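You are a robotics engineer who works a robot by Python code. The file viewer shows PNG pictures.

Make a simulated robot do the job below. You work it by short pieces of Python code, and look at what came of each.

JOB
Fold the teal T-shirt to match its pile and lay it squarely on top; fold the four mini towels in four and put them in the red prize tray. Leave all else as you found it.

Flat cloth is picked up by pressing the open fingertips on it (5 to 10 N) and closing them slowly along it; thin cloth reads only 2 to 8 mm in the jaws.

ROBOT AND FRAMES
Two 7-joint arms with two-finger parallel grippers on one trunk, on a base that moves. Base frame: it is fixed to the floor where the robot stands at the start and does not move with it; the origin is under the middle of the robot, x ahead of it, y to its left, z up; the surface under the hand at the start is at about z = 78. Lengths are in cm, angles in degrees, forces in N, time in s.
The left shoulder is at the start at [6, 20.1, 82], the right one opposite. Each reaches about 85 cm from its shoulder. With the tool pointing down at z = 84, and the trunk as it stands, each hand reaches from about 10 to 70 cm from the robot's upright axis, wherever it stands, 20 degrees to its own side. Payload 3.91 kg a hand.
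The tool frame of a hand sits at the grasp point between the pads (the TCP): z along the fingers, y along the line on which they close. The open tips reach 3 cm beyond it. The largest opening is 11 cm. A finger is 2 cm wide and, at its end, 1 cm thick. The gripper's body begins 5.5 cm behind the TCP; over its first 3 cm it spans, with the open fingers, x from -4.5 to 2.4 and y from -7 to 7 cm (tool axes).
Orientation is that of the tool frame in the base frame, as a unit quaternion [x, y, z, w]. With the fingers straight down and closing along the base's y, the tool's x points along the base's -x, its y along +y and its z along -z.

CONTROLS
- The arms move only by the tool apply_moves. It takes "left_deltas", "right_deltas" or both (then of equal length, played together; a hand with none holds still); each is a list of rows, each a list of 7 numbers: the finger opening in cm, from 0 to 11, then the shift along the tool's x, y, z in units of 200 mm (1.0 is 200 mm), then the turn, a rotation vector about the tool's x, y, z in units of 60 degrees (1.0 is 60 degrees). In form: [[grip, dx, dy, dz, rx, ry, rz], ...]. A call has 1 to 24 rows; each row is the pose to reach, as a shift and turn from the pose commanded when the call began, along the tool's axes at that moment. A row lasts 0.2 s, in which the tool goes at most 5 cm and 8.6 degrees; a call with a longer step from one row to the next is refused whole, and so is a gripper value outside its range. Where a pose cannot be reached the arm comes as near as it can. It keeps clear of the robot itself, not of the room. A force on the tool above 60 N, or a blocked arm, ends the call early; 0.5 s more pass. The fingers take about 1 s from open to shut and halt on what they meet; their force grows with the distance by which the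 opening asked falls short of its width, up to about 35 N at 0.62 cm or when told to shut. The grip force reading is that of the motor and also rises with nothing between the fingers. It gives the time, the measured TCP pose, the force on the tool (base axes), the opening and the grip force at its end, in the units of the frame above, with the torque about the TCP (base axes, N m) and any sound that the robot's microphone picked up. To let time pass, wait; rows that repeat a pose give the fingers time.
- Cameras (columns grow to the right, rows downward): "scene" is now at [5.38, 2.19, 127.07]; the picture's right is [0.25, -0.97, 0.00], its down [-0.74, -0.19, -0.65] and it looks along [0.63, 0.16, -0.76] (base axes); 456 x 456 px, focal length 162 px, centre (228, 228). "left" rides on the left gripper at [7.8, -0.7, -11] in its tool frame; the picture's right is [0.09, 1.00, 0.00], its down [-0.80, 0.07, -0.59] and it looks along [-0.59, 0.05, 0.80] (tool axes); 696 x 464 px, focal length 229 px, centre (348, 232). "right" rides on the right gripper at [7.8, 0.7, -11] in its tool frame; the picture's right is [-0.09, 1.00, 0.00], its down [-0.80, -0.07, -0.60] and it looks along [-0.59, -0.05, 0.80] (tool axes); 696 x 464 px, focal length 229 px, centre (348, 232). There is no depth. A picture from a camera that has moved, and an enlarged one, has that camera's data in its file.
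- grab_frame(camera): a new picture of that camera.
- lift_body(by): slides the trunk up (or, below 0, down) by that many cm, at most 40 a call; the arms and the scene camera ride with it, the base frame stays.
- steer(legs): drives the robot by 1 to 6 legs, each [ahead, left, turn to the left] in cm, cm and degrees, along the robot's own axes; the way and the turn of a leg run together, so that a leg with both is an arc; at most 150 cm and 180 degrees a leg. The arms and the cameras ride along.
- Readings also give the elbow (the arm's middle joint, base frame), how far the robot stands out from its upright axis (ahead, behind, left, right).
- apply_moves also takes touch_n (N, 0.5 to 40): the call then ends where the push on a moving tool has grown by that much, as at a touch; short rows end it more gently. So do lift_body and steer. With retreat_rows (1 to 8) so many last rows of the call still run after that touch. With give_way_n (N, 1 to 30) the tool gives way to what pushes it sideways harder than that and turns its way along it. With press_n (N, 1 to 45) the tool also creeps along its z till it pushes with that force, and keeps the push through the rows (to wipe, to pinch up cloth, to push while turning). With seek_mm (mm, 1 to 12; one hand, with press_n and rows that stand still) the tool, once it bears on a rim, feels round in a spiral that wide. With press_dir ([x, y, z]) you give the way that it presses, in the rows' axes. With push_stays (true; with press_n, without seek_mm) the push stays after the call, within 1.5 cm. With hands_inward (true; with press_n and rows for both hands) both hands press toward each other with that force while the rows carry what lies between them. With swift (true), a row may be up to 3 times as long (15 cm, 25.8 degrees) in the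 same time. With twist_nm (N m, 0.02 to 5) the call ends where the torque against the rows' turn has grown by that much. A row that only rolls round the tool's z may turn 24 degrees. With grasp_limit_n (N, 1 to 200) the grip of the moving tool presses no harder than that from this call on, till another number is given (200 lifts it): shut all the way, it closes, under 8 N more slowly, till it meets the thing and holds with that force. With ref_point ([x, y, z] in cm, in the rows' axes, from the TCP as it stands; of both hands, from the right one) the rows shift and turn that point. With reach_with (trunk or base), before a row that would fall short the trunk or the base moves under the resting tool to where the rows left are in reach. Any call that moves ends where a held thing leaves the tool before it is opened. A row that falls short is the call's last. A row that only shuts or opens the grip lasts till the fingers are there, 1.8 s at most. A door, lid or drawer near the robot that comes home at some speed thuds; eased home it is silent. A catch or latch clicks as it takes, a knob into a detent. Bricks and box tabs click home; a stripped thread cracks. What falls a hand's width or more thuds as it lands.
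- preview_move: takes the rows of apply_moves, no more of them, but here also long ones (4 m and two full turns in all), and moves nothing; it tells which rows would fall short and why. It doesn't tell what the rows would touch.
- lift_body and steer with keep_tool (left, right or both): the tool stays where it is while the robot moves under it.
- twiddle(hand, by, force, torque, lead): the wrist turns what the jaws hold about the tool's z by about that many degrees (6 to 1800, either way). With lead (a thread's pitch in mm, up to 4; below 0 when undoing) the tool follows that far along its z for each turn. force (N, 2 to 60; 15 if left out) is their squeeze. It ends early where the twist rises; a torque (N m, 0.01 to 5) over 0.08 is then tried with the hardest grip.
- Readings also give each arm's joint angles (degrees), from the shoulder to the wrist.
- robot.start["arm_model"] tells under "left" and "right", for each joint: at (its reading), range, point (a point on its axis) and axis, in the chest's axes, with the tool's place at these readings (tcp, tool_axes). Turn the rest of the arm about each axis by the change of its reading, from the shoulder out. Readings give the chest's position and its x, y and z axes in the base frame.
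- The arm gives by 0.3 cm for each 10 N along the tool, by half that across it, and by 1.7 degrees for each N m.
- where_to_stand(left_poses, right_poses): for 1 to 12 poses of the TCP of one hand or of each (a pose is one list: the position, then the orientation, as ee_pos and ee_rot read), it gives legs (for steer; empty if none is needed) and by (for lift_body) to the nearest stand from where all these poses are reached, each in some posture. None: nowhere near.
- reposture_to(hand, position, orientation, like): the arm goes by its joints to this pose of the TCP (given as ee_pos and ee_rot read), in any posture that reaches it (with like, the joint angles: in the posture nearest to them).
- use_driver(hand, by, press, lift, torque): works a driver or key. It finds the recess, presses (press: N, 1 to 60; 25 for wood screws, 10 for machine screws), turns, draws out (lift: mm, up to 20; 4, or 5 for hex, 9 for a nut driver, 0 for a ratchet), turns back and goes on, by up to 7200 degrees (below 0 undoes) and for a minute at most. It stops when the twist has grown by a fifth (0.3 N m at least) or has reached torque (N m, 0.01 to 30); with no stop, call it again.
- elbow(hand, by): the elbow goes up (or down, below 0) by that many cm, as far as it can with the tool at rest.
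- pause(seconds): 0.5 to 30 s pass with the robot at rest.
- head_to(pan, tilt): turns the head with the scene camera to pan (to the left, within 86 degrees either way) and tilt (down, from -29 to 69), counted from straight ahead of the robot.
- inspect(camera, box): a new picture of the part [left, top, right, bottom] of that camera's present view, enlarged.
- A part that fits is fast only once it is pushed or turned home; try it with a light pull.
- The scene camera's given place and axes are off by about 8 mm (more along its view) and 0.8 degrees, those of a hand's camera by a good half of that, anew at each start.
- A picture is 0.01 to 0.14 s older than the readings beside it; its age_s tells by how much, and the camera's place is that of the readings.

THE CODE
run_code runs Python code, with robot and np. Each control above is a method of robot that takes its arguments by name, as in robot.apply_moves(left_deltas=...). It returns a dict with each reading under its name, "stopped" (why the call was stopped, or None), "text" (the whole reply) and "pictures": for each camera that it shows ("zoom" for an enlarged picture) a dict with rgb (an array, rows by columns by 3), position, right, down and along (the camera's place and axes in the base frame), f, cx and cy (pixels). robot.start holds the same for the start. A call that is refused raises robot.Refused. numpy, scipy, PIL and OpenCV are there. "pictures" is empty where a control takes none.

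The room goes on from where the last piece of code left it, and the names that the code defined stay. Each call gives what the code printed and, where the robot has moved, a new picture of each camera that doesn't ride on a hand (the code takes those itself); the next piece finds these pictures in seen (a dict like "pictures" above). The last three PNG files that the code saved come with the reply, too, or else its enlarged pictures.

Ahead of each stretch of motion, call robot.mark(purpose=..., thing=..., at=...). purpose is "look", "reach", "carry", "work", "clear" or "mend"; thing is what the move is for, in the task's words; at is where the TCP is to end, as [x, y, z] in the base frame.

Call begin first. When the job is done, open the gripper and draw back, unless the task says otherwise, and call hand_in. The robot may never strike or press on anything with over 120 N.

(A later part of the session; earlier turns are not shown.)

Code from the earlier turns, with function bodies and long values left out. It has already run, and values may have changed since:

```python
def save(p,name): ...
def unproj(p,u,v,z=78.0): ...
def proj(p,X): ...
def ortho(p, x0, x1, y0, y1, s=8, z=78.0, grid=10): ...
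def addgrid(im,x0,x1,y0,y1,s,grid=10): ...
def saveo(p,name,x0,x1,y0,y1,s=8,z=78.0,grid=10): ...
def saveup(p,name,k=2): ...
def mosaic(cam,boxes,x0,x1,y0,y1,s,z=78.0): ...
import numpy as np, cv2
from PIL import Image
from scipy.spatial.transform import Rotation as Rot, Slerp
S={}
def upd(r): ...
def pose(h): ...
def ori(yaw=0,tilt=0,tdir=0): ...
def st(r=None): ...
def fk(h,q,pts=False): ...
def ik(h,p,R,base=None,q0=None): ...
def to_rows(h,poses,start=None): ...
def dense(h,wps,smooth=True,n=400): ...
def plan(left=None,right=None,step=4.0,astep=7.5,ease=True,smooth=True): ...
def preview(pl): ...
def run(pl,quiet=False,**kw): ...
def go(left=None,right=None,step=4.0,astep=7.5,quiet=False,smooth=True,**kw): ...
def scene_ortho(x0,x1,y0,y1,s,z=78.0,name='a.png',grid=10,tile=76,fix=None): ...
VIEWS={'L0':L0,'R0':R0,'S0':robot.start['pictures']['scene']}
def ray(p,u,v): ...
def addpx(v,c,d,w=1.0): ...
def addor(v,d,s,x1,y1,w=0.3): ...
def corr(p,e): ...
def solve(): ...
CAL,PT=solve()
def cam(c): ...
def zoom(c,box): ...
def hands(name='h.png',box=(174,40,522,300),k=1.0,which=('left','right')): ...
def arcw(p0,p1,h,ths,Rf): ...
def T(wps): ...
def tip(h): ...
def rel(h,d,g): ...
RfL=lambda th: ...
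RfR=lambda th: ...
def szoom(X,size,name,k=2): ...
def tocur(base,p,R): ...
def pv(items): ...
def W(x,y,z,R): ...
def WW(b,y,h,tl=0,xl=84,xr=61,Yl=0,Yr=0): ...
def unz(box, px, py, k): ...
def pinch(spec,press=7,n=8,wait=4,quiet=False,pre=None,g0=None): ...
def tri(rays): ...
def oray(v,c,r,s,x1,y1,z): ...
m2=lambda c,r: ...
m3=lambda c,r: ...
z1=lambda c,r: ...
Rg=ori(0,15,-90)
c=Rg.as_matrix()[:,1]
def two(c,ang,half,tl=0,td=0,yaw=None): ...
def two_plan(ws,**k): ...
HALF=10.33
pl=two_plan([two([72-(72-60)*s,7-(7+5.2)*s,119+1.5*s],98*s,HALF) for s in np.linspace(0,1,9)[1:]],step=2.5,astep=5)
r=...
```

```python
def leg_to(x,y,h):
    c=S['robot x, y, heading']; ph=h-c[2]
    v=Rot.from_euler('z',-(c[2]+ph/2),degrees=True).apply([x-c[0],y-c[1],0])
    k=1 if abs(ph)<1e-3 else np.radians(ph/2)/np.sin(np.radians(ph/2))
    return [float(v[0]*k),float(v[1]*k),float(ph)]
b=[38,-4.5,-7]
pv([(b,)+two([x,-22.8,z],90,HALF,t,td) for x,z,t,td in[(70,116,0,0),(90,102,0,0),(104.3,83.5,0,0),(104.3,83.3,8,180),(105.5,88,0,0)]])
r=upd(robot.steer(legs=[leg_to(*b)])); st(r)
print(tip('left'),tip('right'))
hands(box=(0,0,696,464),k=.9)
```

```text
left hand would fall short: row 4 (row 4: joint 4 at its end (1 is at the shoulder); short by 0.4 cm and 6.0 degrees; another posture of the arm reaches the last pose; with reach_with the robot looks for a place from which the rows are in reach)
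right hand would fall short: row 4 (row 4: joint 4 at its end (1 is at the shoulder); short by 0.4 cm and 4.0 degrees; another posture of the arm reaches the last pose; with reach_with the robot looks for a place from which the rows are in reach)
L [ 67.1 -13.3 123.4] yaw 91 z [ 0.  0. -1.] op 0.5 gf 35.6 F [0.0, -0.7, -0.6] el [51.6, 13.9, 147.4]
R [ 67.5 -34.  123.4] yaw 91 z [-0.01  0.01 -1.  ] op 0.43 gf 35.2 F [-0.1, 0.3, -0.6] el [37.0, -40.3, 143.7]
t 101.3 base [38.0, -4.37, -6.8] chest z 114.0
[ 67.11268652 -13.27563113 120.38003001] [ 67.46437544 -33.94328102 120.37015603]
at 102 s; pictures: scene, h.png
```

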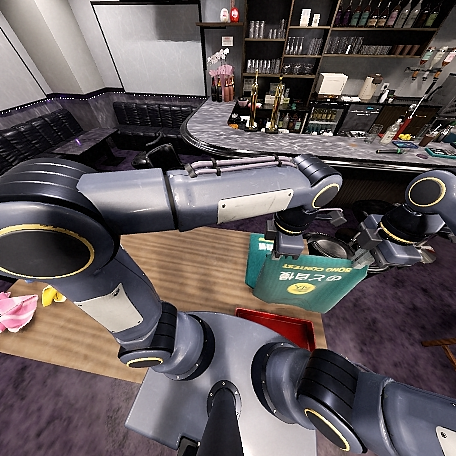

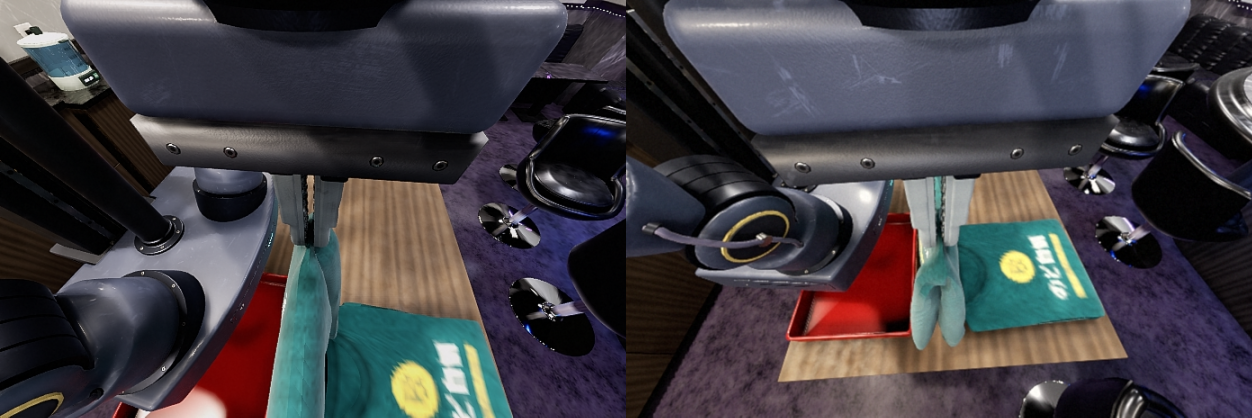

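```python
robot.mark(purpose='carry',thing='folded teal T-shirt, onto the pile',at=[104.3,-12.3,86.5])
YC=-22.6
pl=two_plan([two([x,YC,z],90,HALF) for x,z in[(69.5,118),(72.5,115),(77,111.5),(83,106.8)]],step=1.6)
r=run(pl)
hands(box=(100,0,596,330),k=.9)
z=szoom([76,-23,88],110,'b.png',1.5)
```

```text
L [ 83.  -12.2 109.8] yaw 90 z [ 0.  0. -1.] op 0.5 gf 34.7 F [0.0, -0.4, -0.3] el [61.3, 6.7, 143.2]
R [ 83.  -32.8 109.8] yaw 90 z [ 0. -0. -1.] op 0.43 gf 35.2 F [0.0, 0.3, -0.5] el [55.6, -26.8, 144.7]
t 105.1 base [38.0, -4.37, -6.8] chest z 113.96
  > left joints allow a turn about the tool's z of: [340.0, -90.0]
  > right joints allow a turn about the tool's z of: [320.0, -80.0]
at 106 s; pictures: scene, h.png, b.png
```

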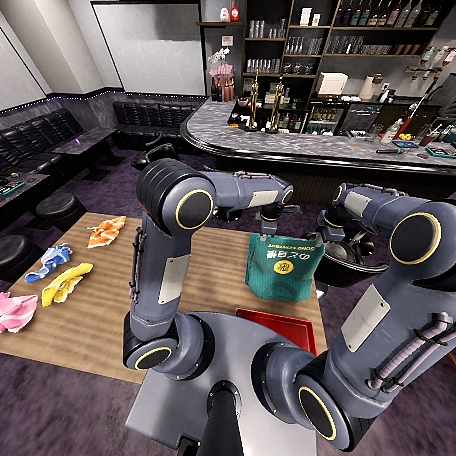

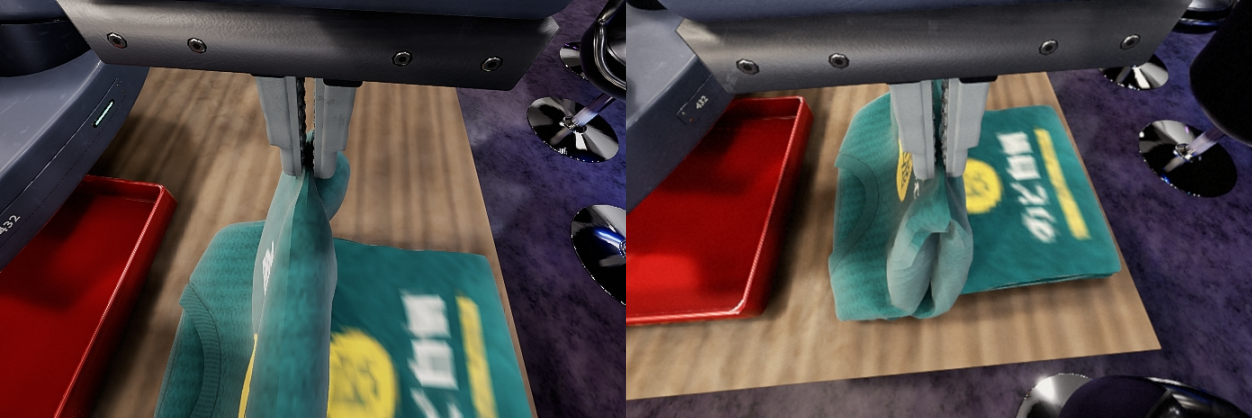

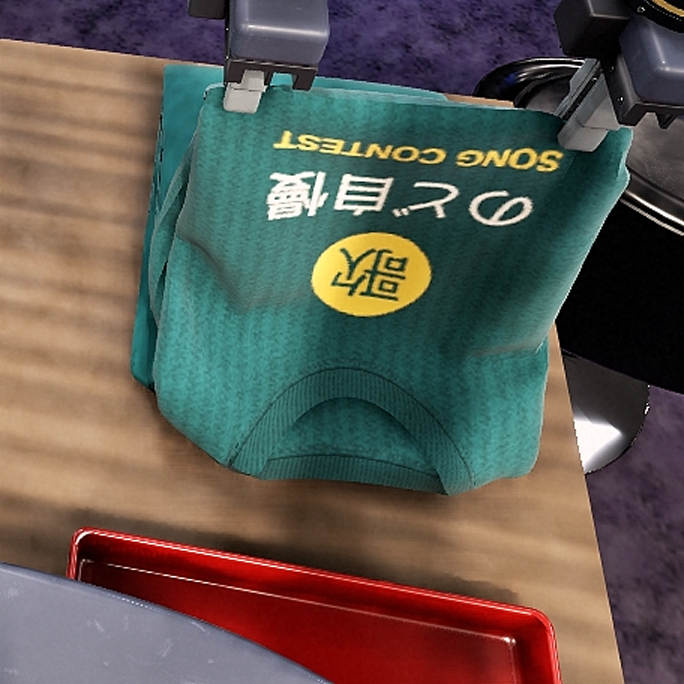

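```python
Lc=cam('left');Rc=cam('right'); bx=(100,0,596,330)
for sp,rp in[((228,467),(835-626,143)),((447,495),(828-626,258)),((530,475),(838-626,318)),((160,415),None)]:
    rs=[ray(z,sp[0]/1.5,sp[1]/1.5)]
    if rp: rs.append(ray(Rc,*unz(bx,*rp,.9))); X,e=tri(rs); print(np.round(X,1),round(e,2))
    else: print(unproj(z,sp[0]/1.5,sp[1]/1.5,83))
pl=two_plan([two([x,YC,z],90,HALF) for x,z in[(89.5,101.8),(94.5,96.8),(98.3,92)]],step=1.6)
r=run(pl)
hands(box=(150,0,696,364),k=.9)
M=scene_ortho(60,115,-45,0,13,z=83,grid=5)
```

```text
[ 68.3 -15.1  82.3] 0.34
[ 68.9 -31.5  80.4] 0.19
[ 71.1 -38.   80.4] 0.01
[ 70.81405621 -10.13863081  83.        ]
L [ 98.3 -12.4  95. ] yaw 90 z [-0. -0. -1.] op 0.5 gf 34.8 F [-0.4, -0.3, -0.3] el [73.5, 1.7, 129.1]
R [ 98.3 -32.8  95. ] yaw 90 z [ 0.  0. -1.] op 0.43 gf 35.0 F [-0.2, 0.4, -0.4] el [71.1, -26.0, 130.3]
t 110.0 base [38.0, -4.37, -6.8] chest z 113.98
  > left joints allow a turn about the tool's z of: [310.0, -60.0]
  > right joints allow a turn about the tool's z of: [290.0, -90.0]
at 110 s; pictures: scene, h.png, a.png
```

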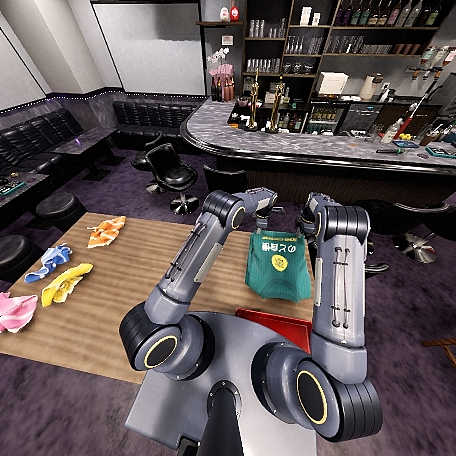

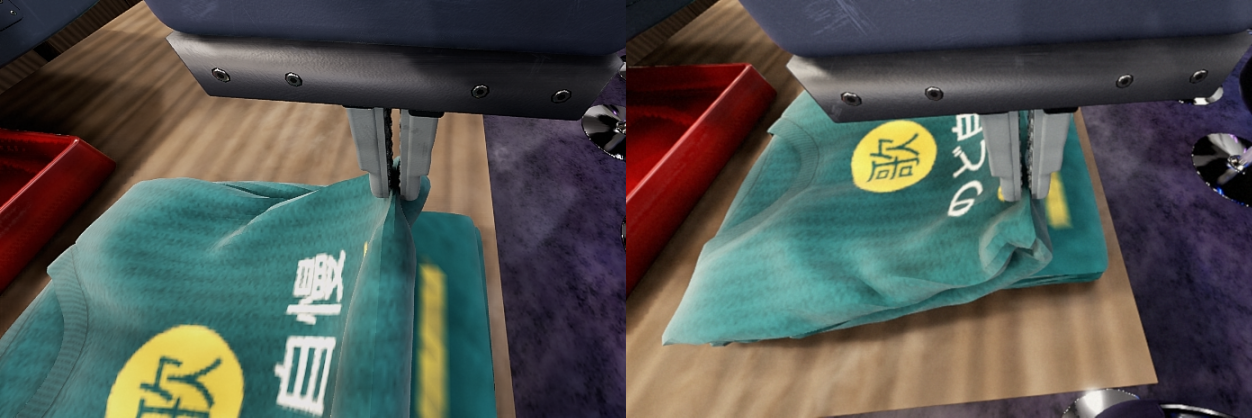

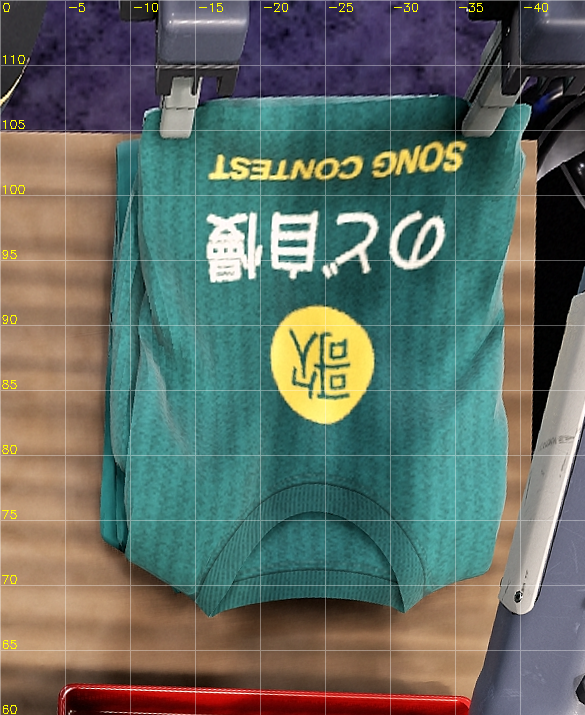

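```python
pl=two_plan([two([x,y,z],90,HALF,t,0) for x,y,z,t in[(101.5,-22.2,88.3,0),(103.9,-21.9,85.3,1),(105.2,-21.9,83.8,3)]],step=1.2)
r=preview(pl)
if 'every row' in r['text']: r=run(pl)
hands(box=(150,0,696,364),k=.9)
M=scene_ortho(60,115,-45,0,13,z=83,grid=5)
```

```text
10 rows: every row is in reach
L [105.  -11.6  86.9] yaw 90 z [ 0.05 -0.   -1.  ] op 0.51 gf 35.2 F [-1.0, -0.2, 2.5] el [77.1, 1.2, 117.4]
R [105.1 -32.3  86.8] yaw 90 z [ 0.04  0.   -1.  ] op 0.45 gf 34.9 F [-1.8, 0.7, 2.1] el [75.0, -27.3, 118.1]
t 112.6 base [38.0, -4.37, -6.8] chest z 113.98
  > left joints allow a turn about the tool's z of: [290.0, -60.0]
  > right joints allow a turn about the tool's z of: [280.0, -70.0]
at 114 s; pictures: scene, h.png, a.png
```

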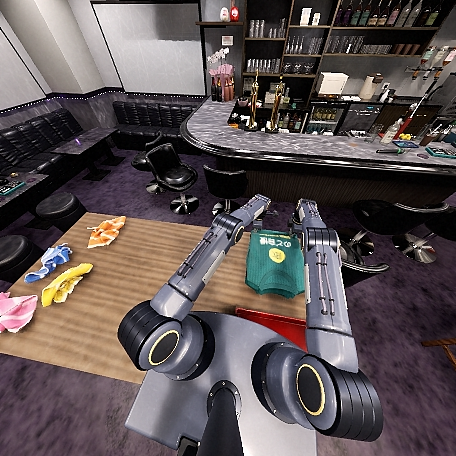

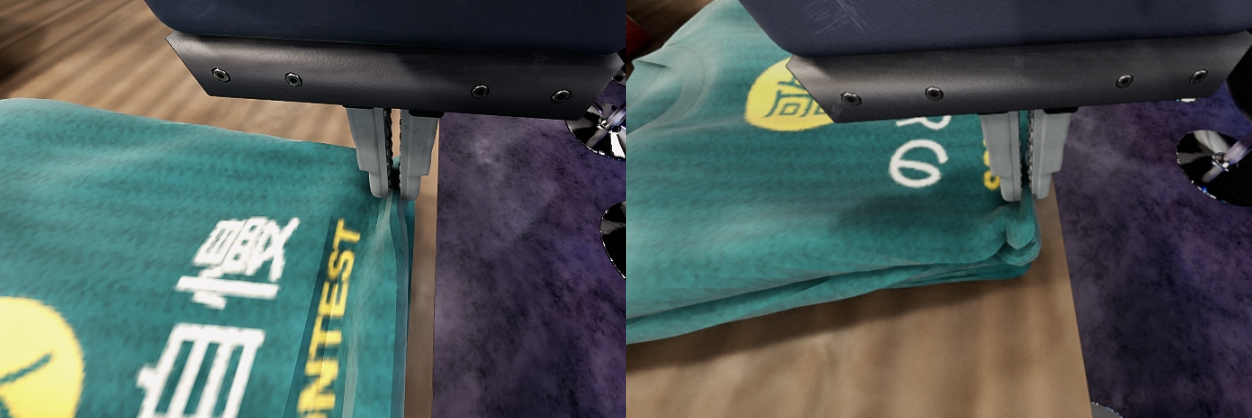

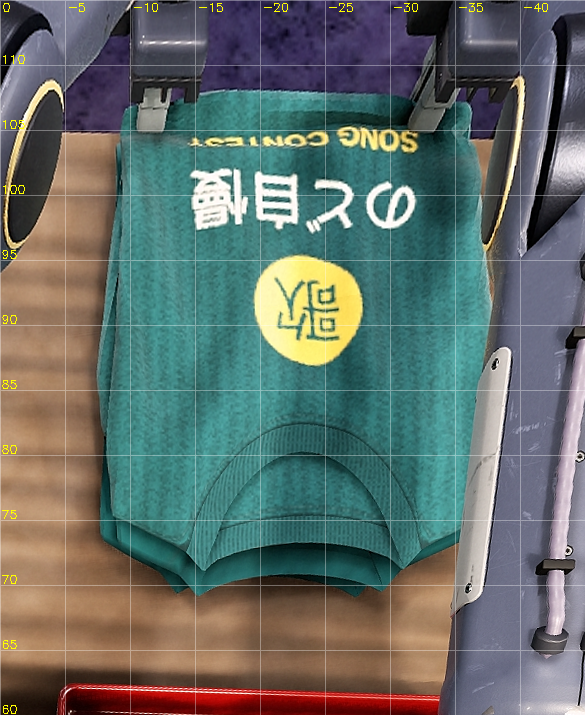

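```python
robot.mark(purpose='clear',thing='folded teal T-shirt',at=[98,-11.6,98])
seq=[(105.2,84.0,3,1.8),(105.6,84.3,4,3),(106.2,84.6,6,3.5),(106.6,85,7,3.5),(106.9,86,8,3.5),(106.8,88,8,3.5),(105.5,91,7,3.5),(103,93.5,5,3.5),(100,95,2,3.5),(98,95,0,3.5)]
pl={h:[two([x,-21.9,z],90,HALF,t,0)[i][:2]+(g,) for x,z,t,g in seq] for i,h in enumerate(('left','right'))}
r=preview(pl)
if 'every row' in r['text']: r=run(pl)
hands(box=(100,0,696,397),k=.9)
M=scene_ortho(60,115,-45,0,13,z=83,grid=5)
```

```text
10 rows: every row is in reach
L [ 97.9 -11.5  97.9] yaw 90 z [ 0.  0. -1.] op 3.5 gf 0.1 F [0.0, 0.0, 0.3] el [72.6, 2.4, 131.3]
R [ 97.9 -32.2  98. ] yaw 90 z [ 0.01 -0.   -1.  ] op 3.54 gf 0.0 F [-0.1, 0.4, 0.0] el [70.0, -25.7, 132.3]
t 116.5 base [38.0, -4.37, -6.8] chest z 114.04
  > left joints allow a turn about the tool's z of: [310.0, -70.0]
  > right joints allow a turn about the tool's z of: [300.0, -90.0]
at 116 s; pictures: scene, h.png, a.png
```

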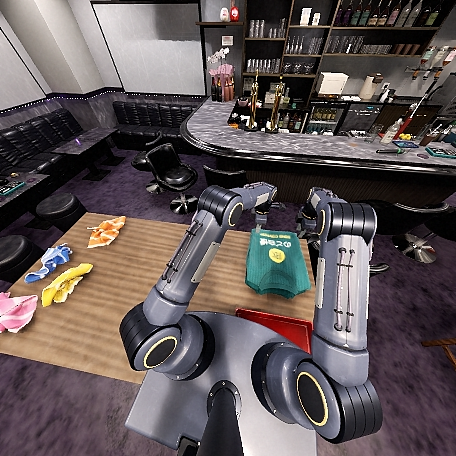

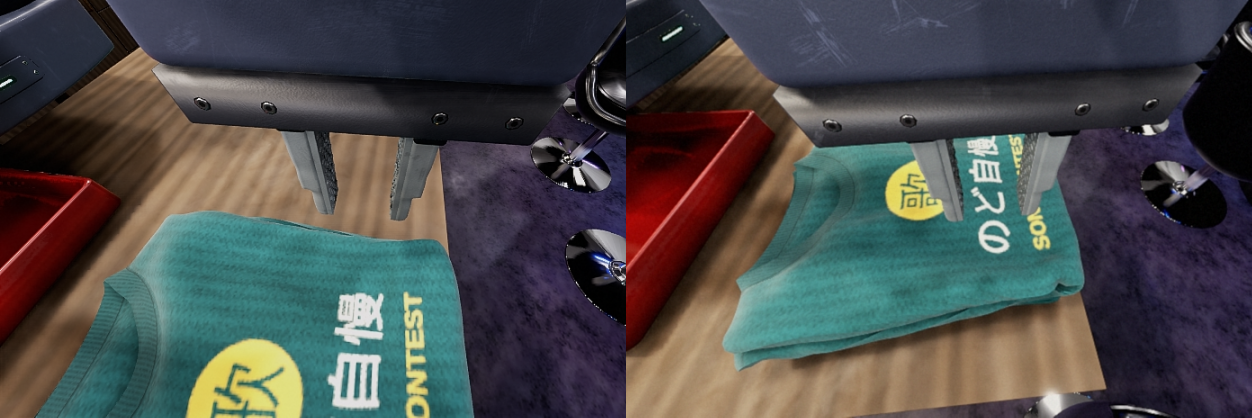

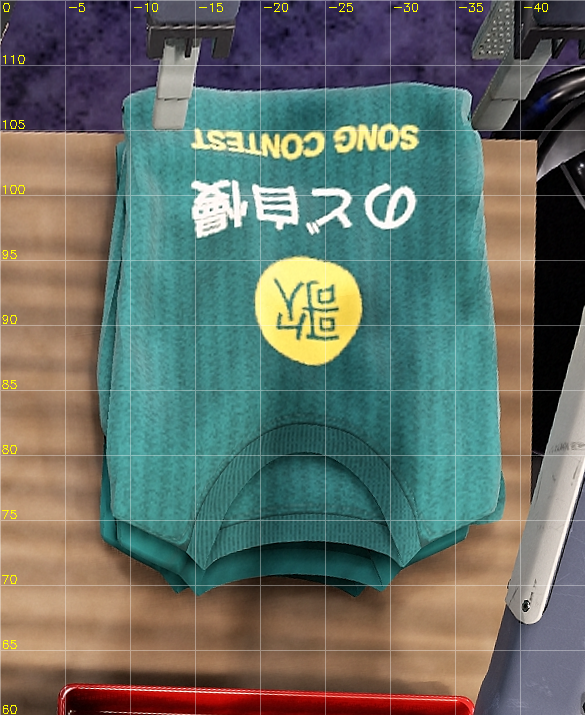

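```python
Lc=cam('left');Rc=cam('right');Sc=cam('scene'); bx=(100,0,696,397)
def sray(c,r,s,x1,y1,z,p): 
    X=np.array([x1-(r+.5)/s,y1-(c+.5)/s,z]); o=np.array(p['position']); return o,(X-o)/np.linalg.norm(X-o)
sr=lambda c,r:sray(c,r,13,115,0,83,Sc); lr=lambda c,r:ray(Lc,*unz(bx,c,r,.9)); rr=lambda c,r:ray(Rc,*unz(bx,c-626,r,.9))
for n,rs in dict(farL=[sr(125,95),lr(438,241)],farR=[sr(470,95),rr(1083,285)],nL=[sr(204,570),lr(104,281),rr(795,163)],nR=[sr(403,566),rr(737,280)],shL=[sr(112,517),lr(168,216)],shR=[sr(495,521),rr(723,345)],em=[sr(308,310),rr(913,190)]).items():
    X,e=tri(rs); print(n,np.round(X,1),round(e,2))
hands('a.png',box=(100,0,600,230),k=1.3,which=('right',))
```

```text
farL [105.6  -9.5  85.3] 0.15
farR [106.9 -35.8  83.8] 0.02
nL [ 71.5 -16.   81.9] 0.25
nR [ 71.8 -31.6  81.8] 0.14
shL [75.  -8.8 83.4] 0.2
shR [ 74.7 -37.7  83.5] 0.16
em [ 89.9 -23.5  84.5] 0.35
at 116 s; pictures: a.png
```

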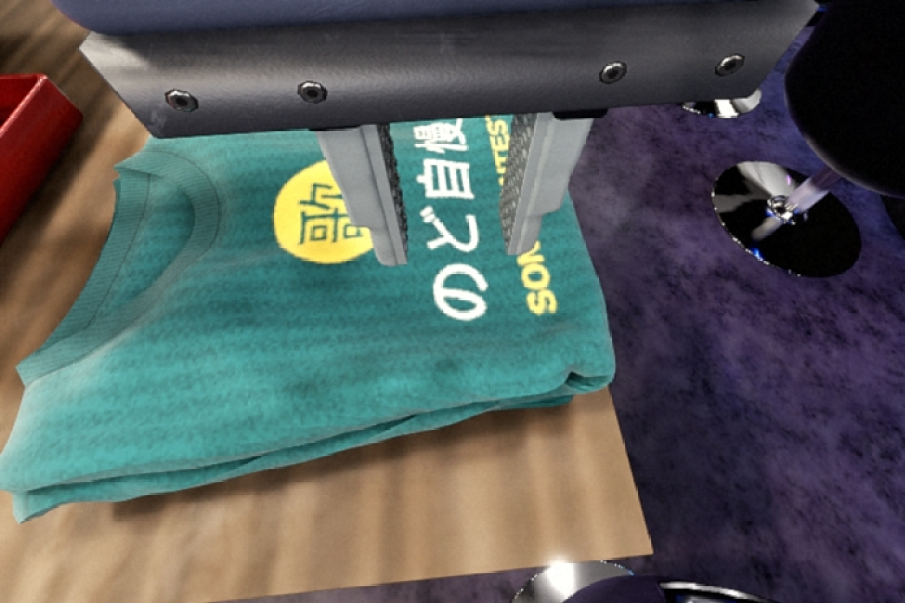

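```python
M=scene_ortho(35,115,65,115,12,z=80,grid=5)
ims=[]
VT={}
for n,X in dict(orange=[98,83,80],yellow=[66,83,80],blue=[76,97,80],pink=[49,96,80]).items():
    z=szoom(X,62,None); VT[n]=z; ims.append(np.asarray(z['rgb']).astype(np.uint8))
Image.fromarray(np.vstack([np.hstack(ims[:2]),np.hstack(ims[2:])])).save('b.png')
```

```text
at 116 s; pictures: a.png, b.png
```

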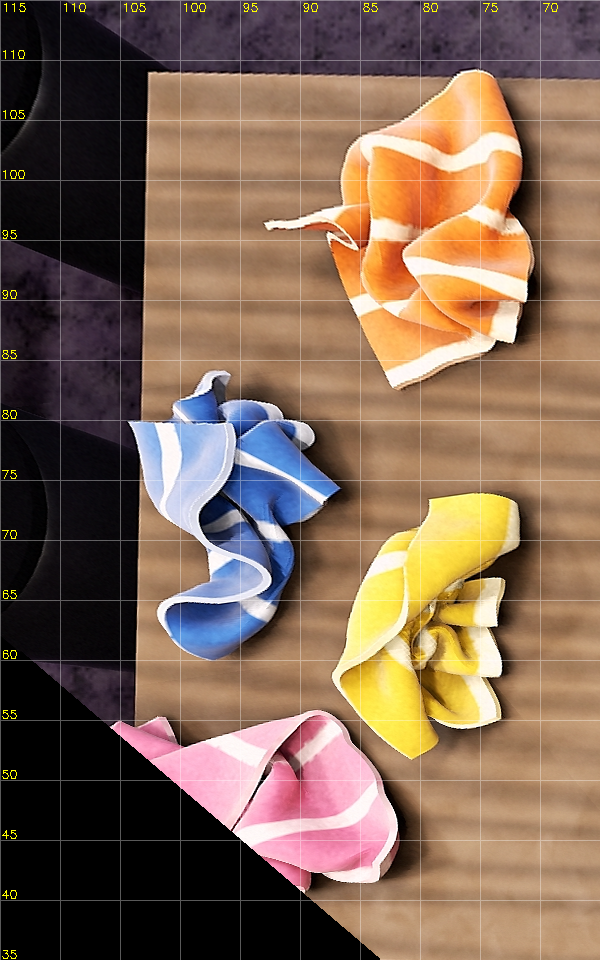

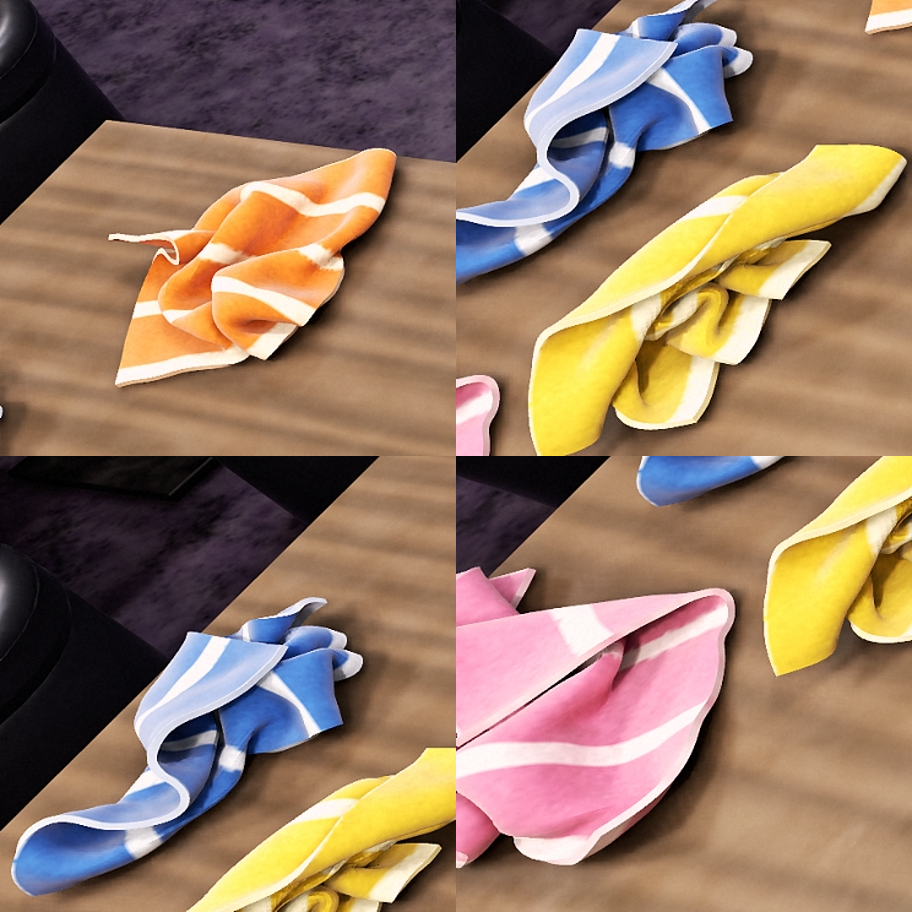

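```python
robot.mark(purpose='reach',thing='orange mini towel',at=[77,48,98])
VT2={n:szoom(X,76,None) for n,X in dict(orange=[98,83,80],yellow=[66,83,80],blue=[76,97,80],pink=[49,96,80]).items()}
r=upd(robot.steer(legs=[leg_to(18,47,0)])); st(r)
M=scene_ortho(30,115,55,115,11,z=80,grid=5)
hands(box=(0,0,696,464),k=1,which=('left',))
```

```text
L [78.9 47.7 97.9] yaw 97 z [ 0.  0. -1.] op 3.5 gf 0.1 F [-0.1, 0.2, 0.3] el [52.1, 58.6, 131.2]
R [81.2 27.1 98. ] yaw 96 z [ 0.01 -0.   -1.  ] op 3.54 gf 0.1 F [0.1, 0.1, -0.1] el [52.7, 30.5, 132.2]
t 120.0 base [18.79, 48.12, -0.6] chest z 114.04
at 120 s; pictures: scene, a.png, h.png
```

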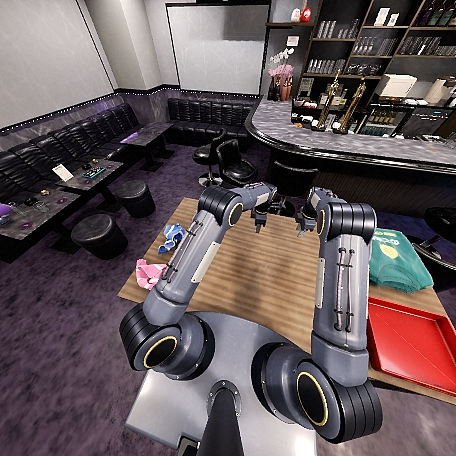

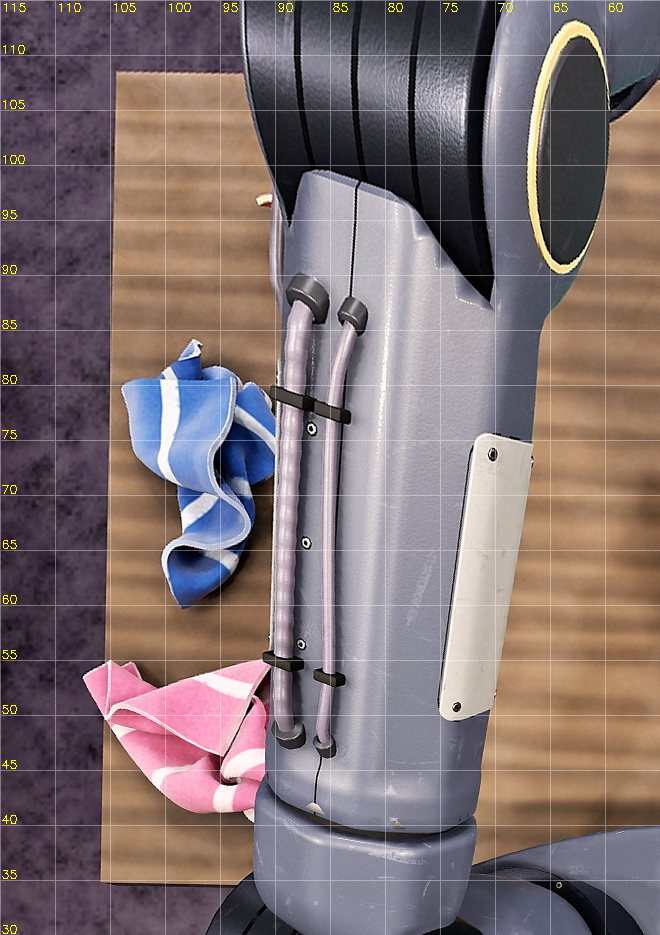

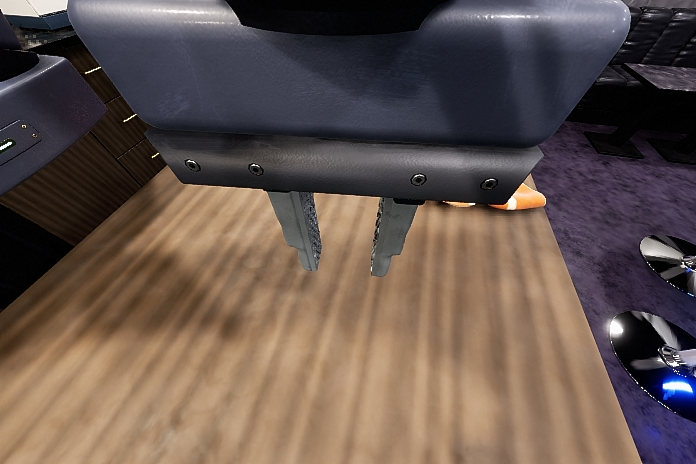

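```python
X,e=tri([ray(VT['orange'],117,386),ray(corr(VIEWS['L2'],CAL['left']),104,258)]);print(X,e)
robot.mark(purpose='reach',thing='orange mini towel, free corner',at=[85,81.5,81.3])
pl=plan(left=[W(84,72,92,ori(75))[:2]+(4.5,),W(85,81.5,86,ori(69))[:2]+(4.5,)],right=[W(72,22,97,ori(90))[:2]+(5,),W(64,18,98,ori(90,20,90))[:2]+(5,)])
r=preview(pl)
if 'every row' in r['text']: r=run(pl)
hands(box=(100,0,596,330),k=1.2,which=('left',))
Lc=cam('left'); saveo(Lc,'a.png',74,100,68,94,s=24,z=78.6,grid=2)
```

```text
[83.56989631 84.28297363 78.01342371] 0.04461818504458344
11 rows: every row is in reach
L [85.1 81.5 89. ] yaw 69 z [-0. -0. -1.] op 4.3 gf 0.1 F [-0.1, 0.0, 0.1] el [56.5, 76.8, 121.9]
R [ 64.   16.9 100.9] yaw 90 z [-0.    0.34 -0.94] op 4.94 gf 0.1 F [0.2, 0.2, -0.2] el [42.3, 18.8, 141.2]
t 123.6 base [18.78, 48.13, -0.7] chest z 114.12
  > left joints allow a turn about the tool's z of: [240.0, -120.0]
  > right joints allow a turn about the tool's z of: [330.0, -110.0]
at 124 s; pictures: scene, h.png, a.png
```

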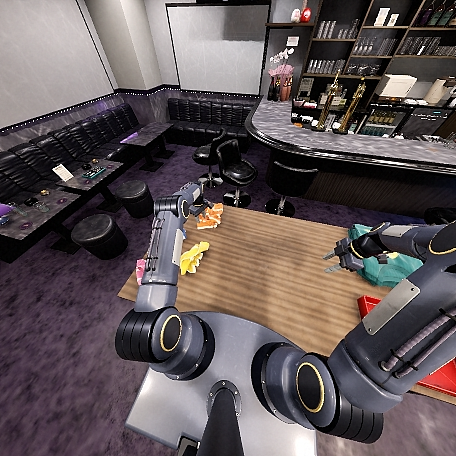

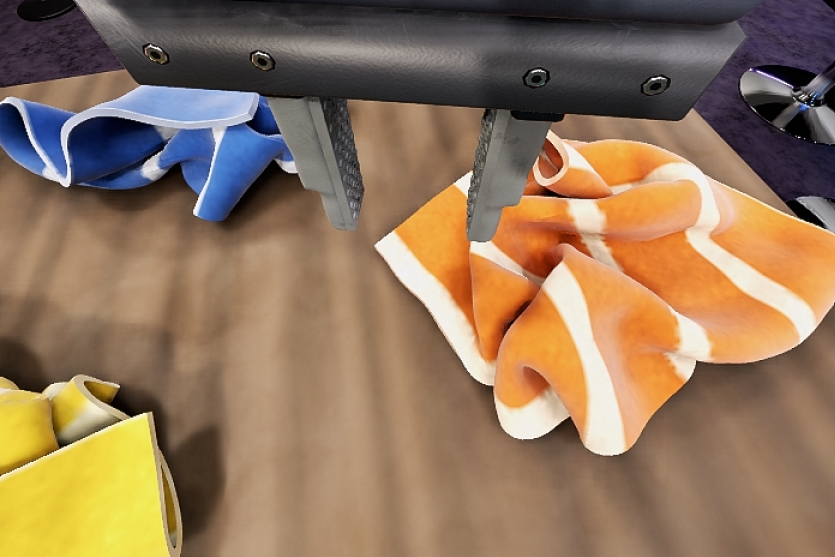

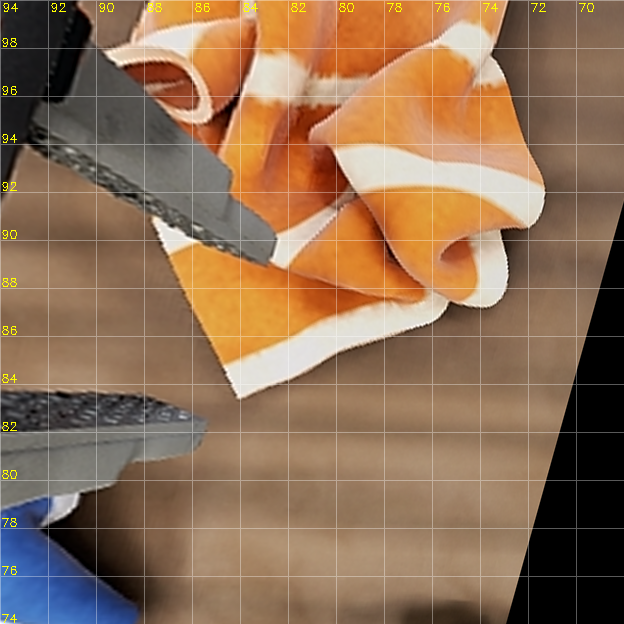

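```python
def hd(a): return np.array([np.cos(np.radians(a)),np.sin(np.radians(a)),0.])
def Wg(p,R,g): return W(*p,R)[:2]+(g,)
c=np.array([83.4,84.1,79.2])+1.55*hd(-20); Rg=ori(70,6,-20)
r=go(left=[Wg(c,Rg,4.0)],step=2.5,quiet=True)
robot.mark(purpose='work',thing='orange mini towel: pinch its corner',at=[86.3,83,81.2])
r=pinch({'left':1.6*hd(-20)},press=6,wait=5,n=7)
hands('a.png',k=.9,which=('left',))
```

```text
L [86.2 83.2 81.2] yaw 70 z [ 0.11 -0.03 -0.99] op 0.42 gf 35.0 F [-1.3, 0.9, 5.5] el [56.9, 78.3, 116.6]
R [ 64.   16.9 100.9] yaw 90 z [-0.    0.34 -0.94] op 4.94 gf 0.1 F [0.1, 0.3, -0.3] el [42.3, 18.8, 141.2]
t 128.5 base [18.78, 48.13, -0.7] chest z 114.11
  > left joints allow a turn about the tool's z of: [240.0, -120.0]
at 129 s; pictures: scene, a.png
```

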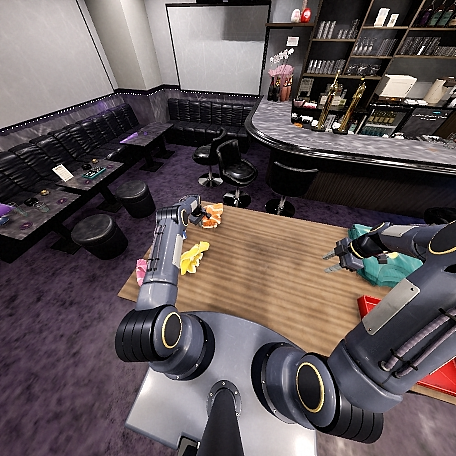

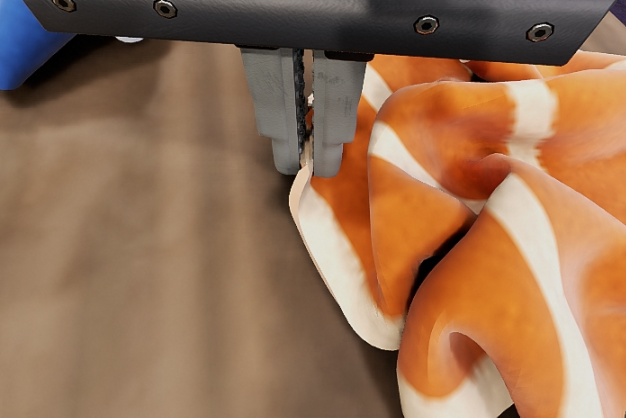

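```python
robot.mark(purpose='carry',thing='orange mini towel',at=[68,58,125])
pl=plan(left=[W(86,81,88,ori(72)),W(82,76,108,ori(80)),W(75,66,120,ori(88)),W(68,58,122,ori(90))],step=3.5)
r=preview(pl)
if 'every row' in r['text']: r=run(pl)
z=szoom([68,58,100],120,'a.png',1.5); ZS=z
hands(box=(0,0,696,464),k=.9)
```

```text
18 rows: every row is in reach
L [ 68.1  58.  124.8] yaw 89 z [-0.01  0.   -1.  ] op 0.4 gf 35.2 F [0.1, 0.1, -0.2] el [38.8, 68.9, 144.9]
R [ 64.   16.9 100.8] yaw 90 z [-0.    0.34 -0.94] op 4.94 gf 0.1 F [-0.2, 0.1, -0.4] el [42.4, 18.8, 141.1]
t 133.0 base [18.78, 48.13, -0.7] chest z 114.11
  > left joints allow a turn about the tool's z of: [300.0, -70.0]
at 134 s; pictures: scene, a.png, h.png
```

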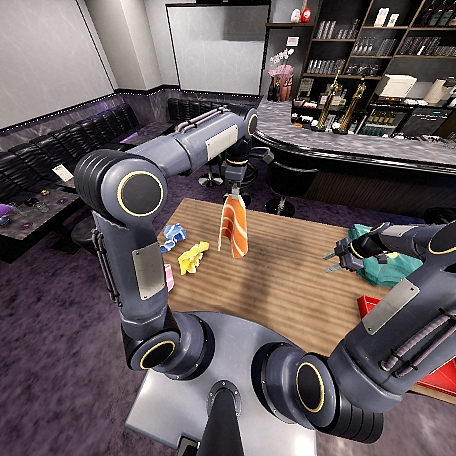

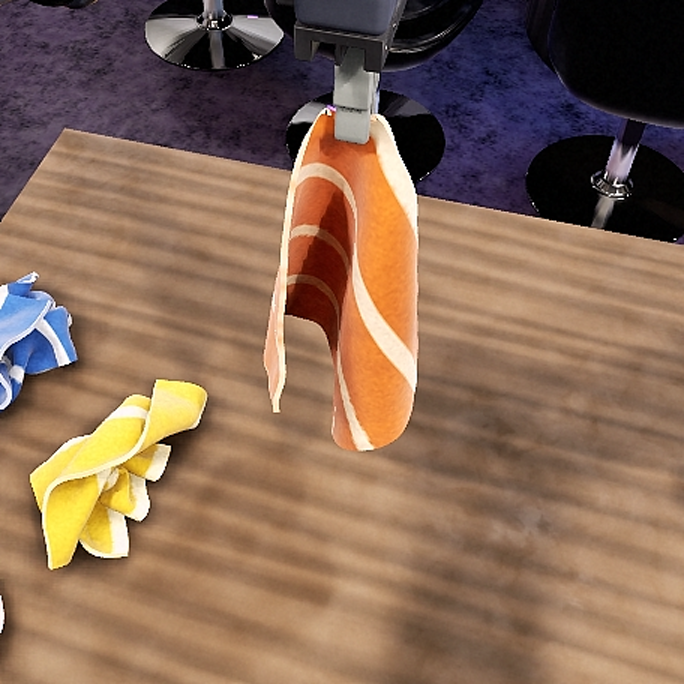

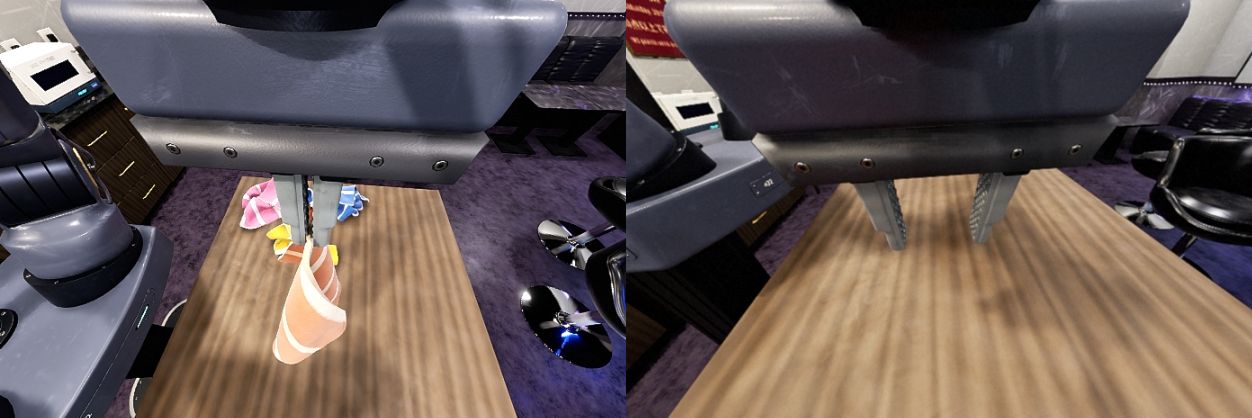

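```python
ZL=zoom('left',[270,40,430,220]); Image.fromarray(np.asarray(ZL['rgb']).astype(np.uint8)).save('a.png'); print(ZL['rgb'].shape)
ZS=szoom([68,58,103],76,'b.png',1.5)
```

```text
(464, 696, 3)
at 137 s; pictures: a.png, b.png
```

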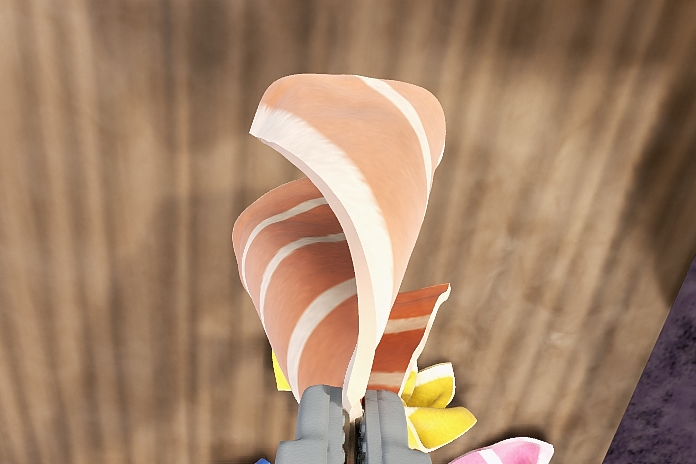

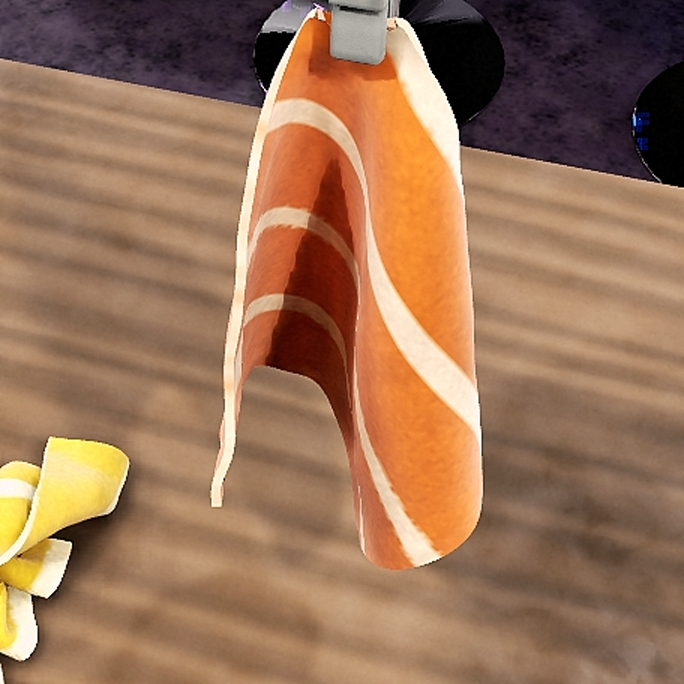

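```python
Dp,e=tri([ray(ZS,217/1.5,505/1.5),ray(ZL,449,285)]); A=tip('left'); print(Dp,e,np.linalg.norm(Dp-A))
def onsphere(r,c,L):
    o,d=r; b=d@(o-c); t=-b+np.sqrt(b*b-(o-c)@(o-c)+L*L); return o+t*d
Ld=np.linalg.norm(Dp-A)
Bp=onsphere(ray(ZL,250,134),A,Ld); print('B',Bp)
for px in[(265,90),(300,74),(360,75),(420,85),(445,120)]: print(px,np.round(onsphere(ray(ZL,*px),A,Ld+.5),1))
for px in[(400,293),(430,330),(415,370)]: print(px,np.round(onsphere(ray(ZL,*px),A,Ld),1))
```

```text
[60.94830773 62.19410994 97.05160501] 0.8047706831409128 26.115316943353683
B [73.78922583 54.12133193 96.63170611]
(265, 90) [73.  52.  96.4]
(300, 74) [71.1 51.1 96.3]
(360, 75) [67.8 50.9 96.2]
(420, 85) [64.5 51.  96.4]
(445, 120) [62.8 52.5 96.3]
(400, 293) [63.9 62.3 96.4]
(430, 330) [61.7 64.3 97.3]
(415, 370) [62.3 67.  98. ]
at 137 s; pictures: none, as the robot has not moved
```

```python
def side(head,pitch=0):
    """fingers toward heading, pitched down by pitch, closing level, camera underneath"""
    return ori(head,90-pitch,head)
robot.mark(purpose='reach',thing='orange mini towel, second corner',at=[62,51,98.3])
pl=plan(left=[W(68,58,122,ori(165))],right=[Wg([60.6,43,98.3],side(80),5)],astep=6)
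r=preview(pl)
if 'every row' in r['text']: r=run(pl); print(S['right_joint angles'])
def look3(X,size=76,rbox=(200,0,500,260),lbox=(230,20,470,220)):
    global ZS,ZR,ZL
    ZS=szoom(X,size,None); ZR=zoom('right',rbox); ZL=zoom('left',lbox)
    for n,z in(('a',ZS),('b',ZR),('c',ZL)): save(z,n+'.png')
look3([66,56,102])
```

```text
14 rows: every row is in reach
L [ 68.1  57.9 125. ] yaw 165 z [-0.  0. -1.] op 0.4 gf 35.0 F [-0.3, -0.1, -0.2] el [36.9, 62.1, 145.0]
R [60.2 40.1 98.4] yaw 80 z [0.18 0.98 0.  ] op 4.94 gf 0.0 F [-0.2, 0.1, 0.0] el [50.0, 10.8, 127.6]
t 141.6 base [18.78, 48.13, -0.7] chest z 114.08
  > left joints allow a turn about the tool's z of: [360.0, -30.0]
  > right joints allow a turn about the tool's z of: [340.0, 0.0]
[23.9, 56.7, 2.7, 111.8, 73.7, 71.2, -171.4]
at 142 s; pictures: scene, a.png, b.png, c.png
```

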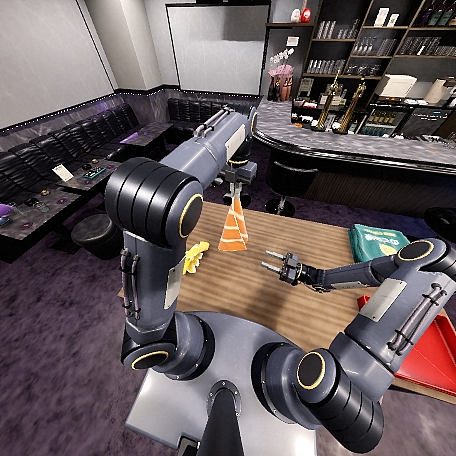

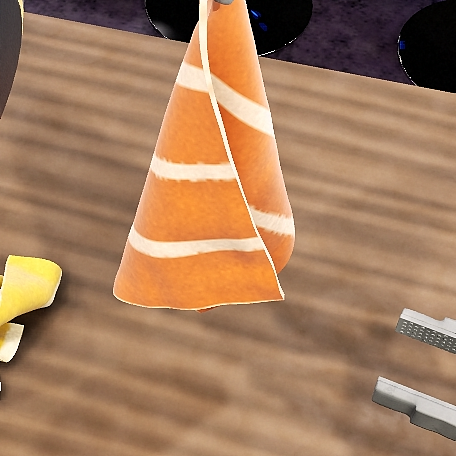

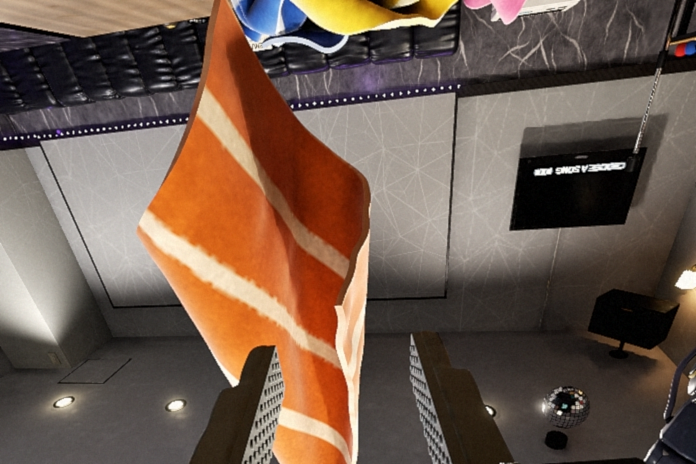

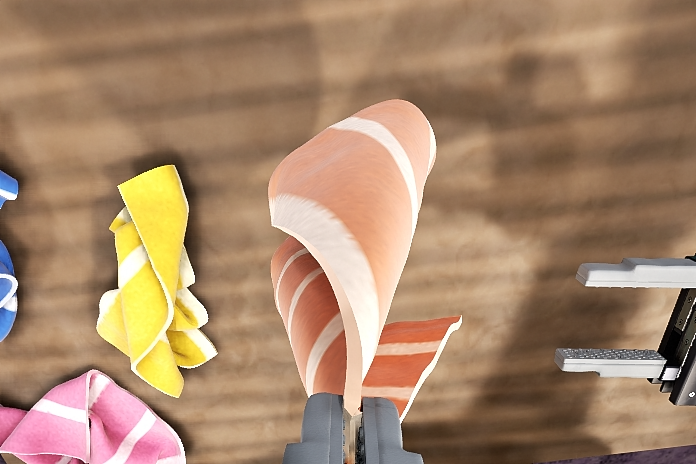

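```python
Dp,e=tri([ray(ZS,284,299),ray(ZR,338,306),ray(ZL,461,317)]); print(Dp,e)
Q=unproj(ZL,400,321,Dp[2]-.5); print(Q, np.degrees(np.arctan2(*(Q-Dp)[1::-1])))
S1,e=tri([ray(ZS,263,243),ray(ZL,443,340)]); print(S1,e)
tgt=Dp+2.4*hd(80)+[0,0,1.3]
pl=plan(right=[Wg(tgt-3*hd(80),side(79),4.5),Wg(tgt,side(79),4.0)],step=2.0)
r=preview(pl)
if 'every row' in r['text']: r=run(pl)
look3([66,56,102])
```

```text
[62.76084881 51.01366293 99.42855164] 0.1875326793408569
[62.83649709 55.033349   98.92855164] 88.92185213535592
[ 63.35805913  53.05173731 104.90416773] 0.1665119763007364
7 rows: every row is in reach
L [ 68.  58. 125.] yaw 165 z [-0.  0. -1.] op 0.4 gf 35.2 F [-0.1, 0.0, -0.2] el [36.8, 62.1, 145.0]
R [ 62.6  50.5 100.8] yaw 79 z [0.19 0.98 0.  ] op 4.14 gf 0.0 F [-0.3, -0.4, 0.0] el [51.6, 10.9, 124.1]
t 145.2 base [18.78, 48.13, -0.7] chest z 114.05
  > right joints allow a turn about the tool's z of: [340.0, 0.0]
at 146 s; pictures: scene, a.png, b.png, c.png
```

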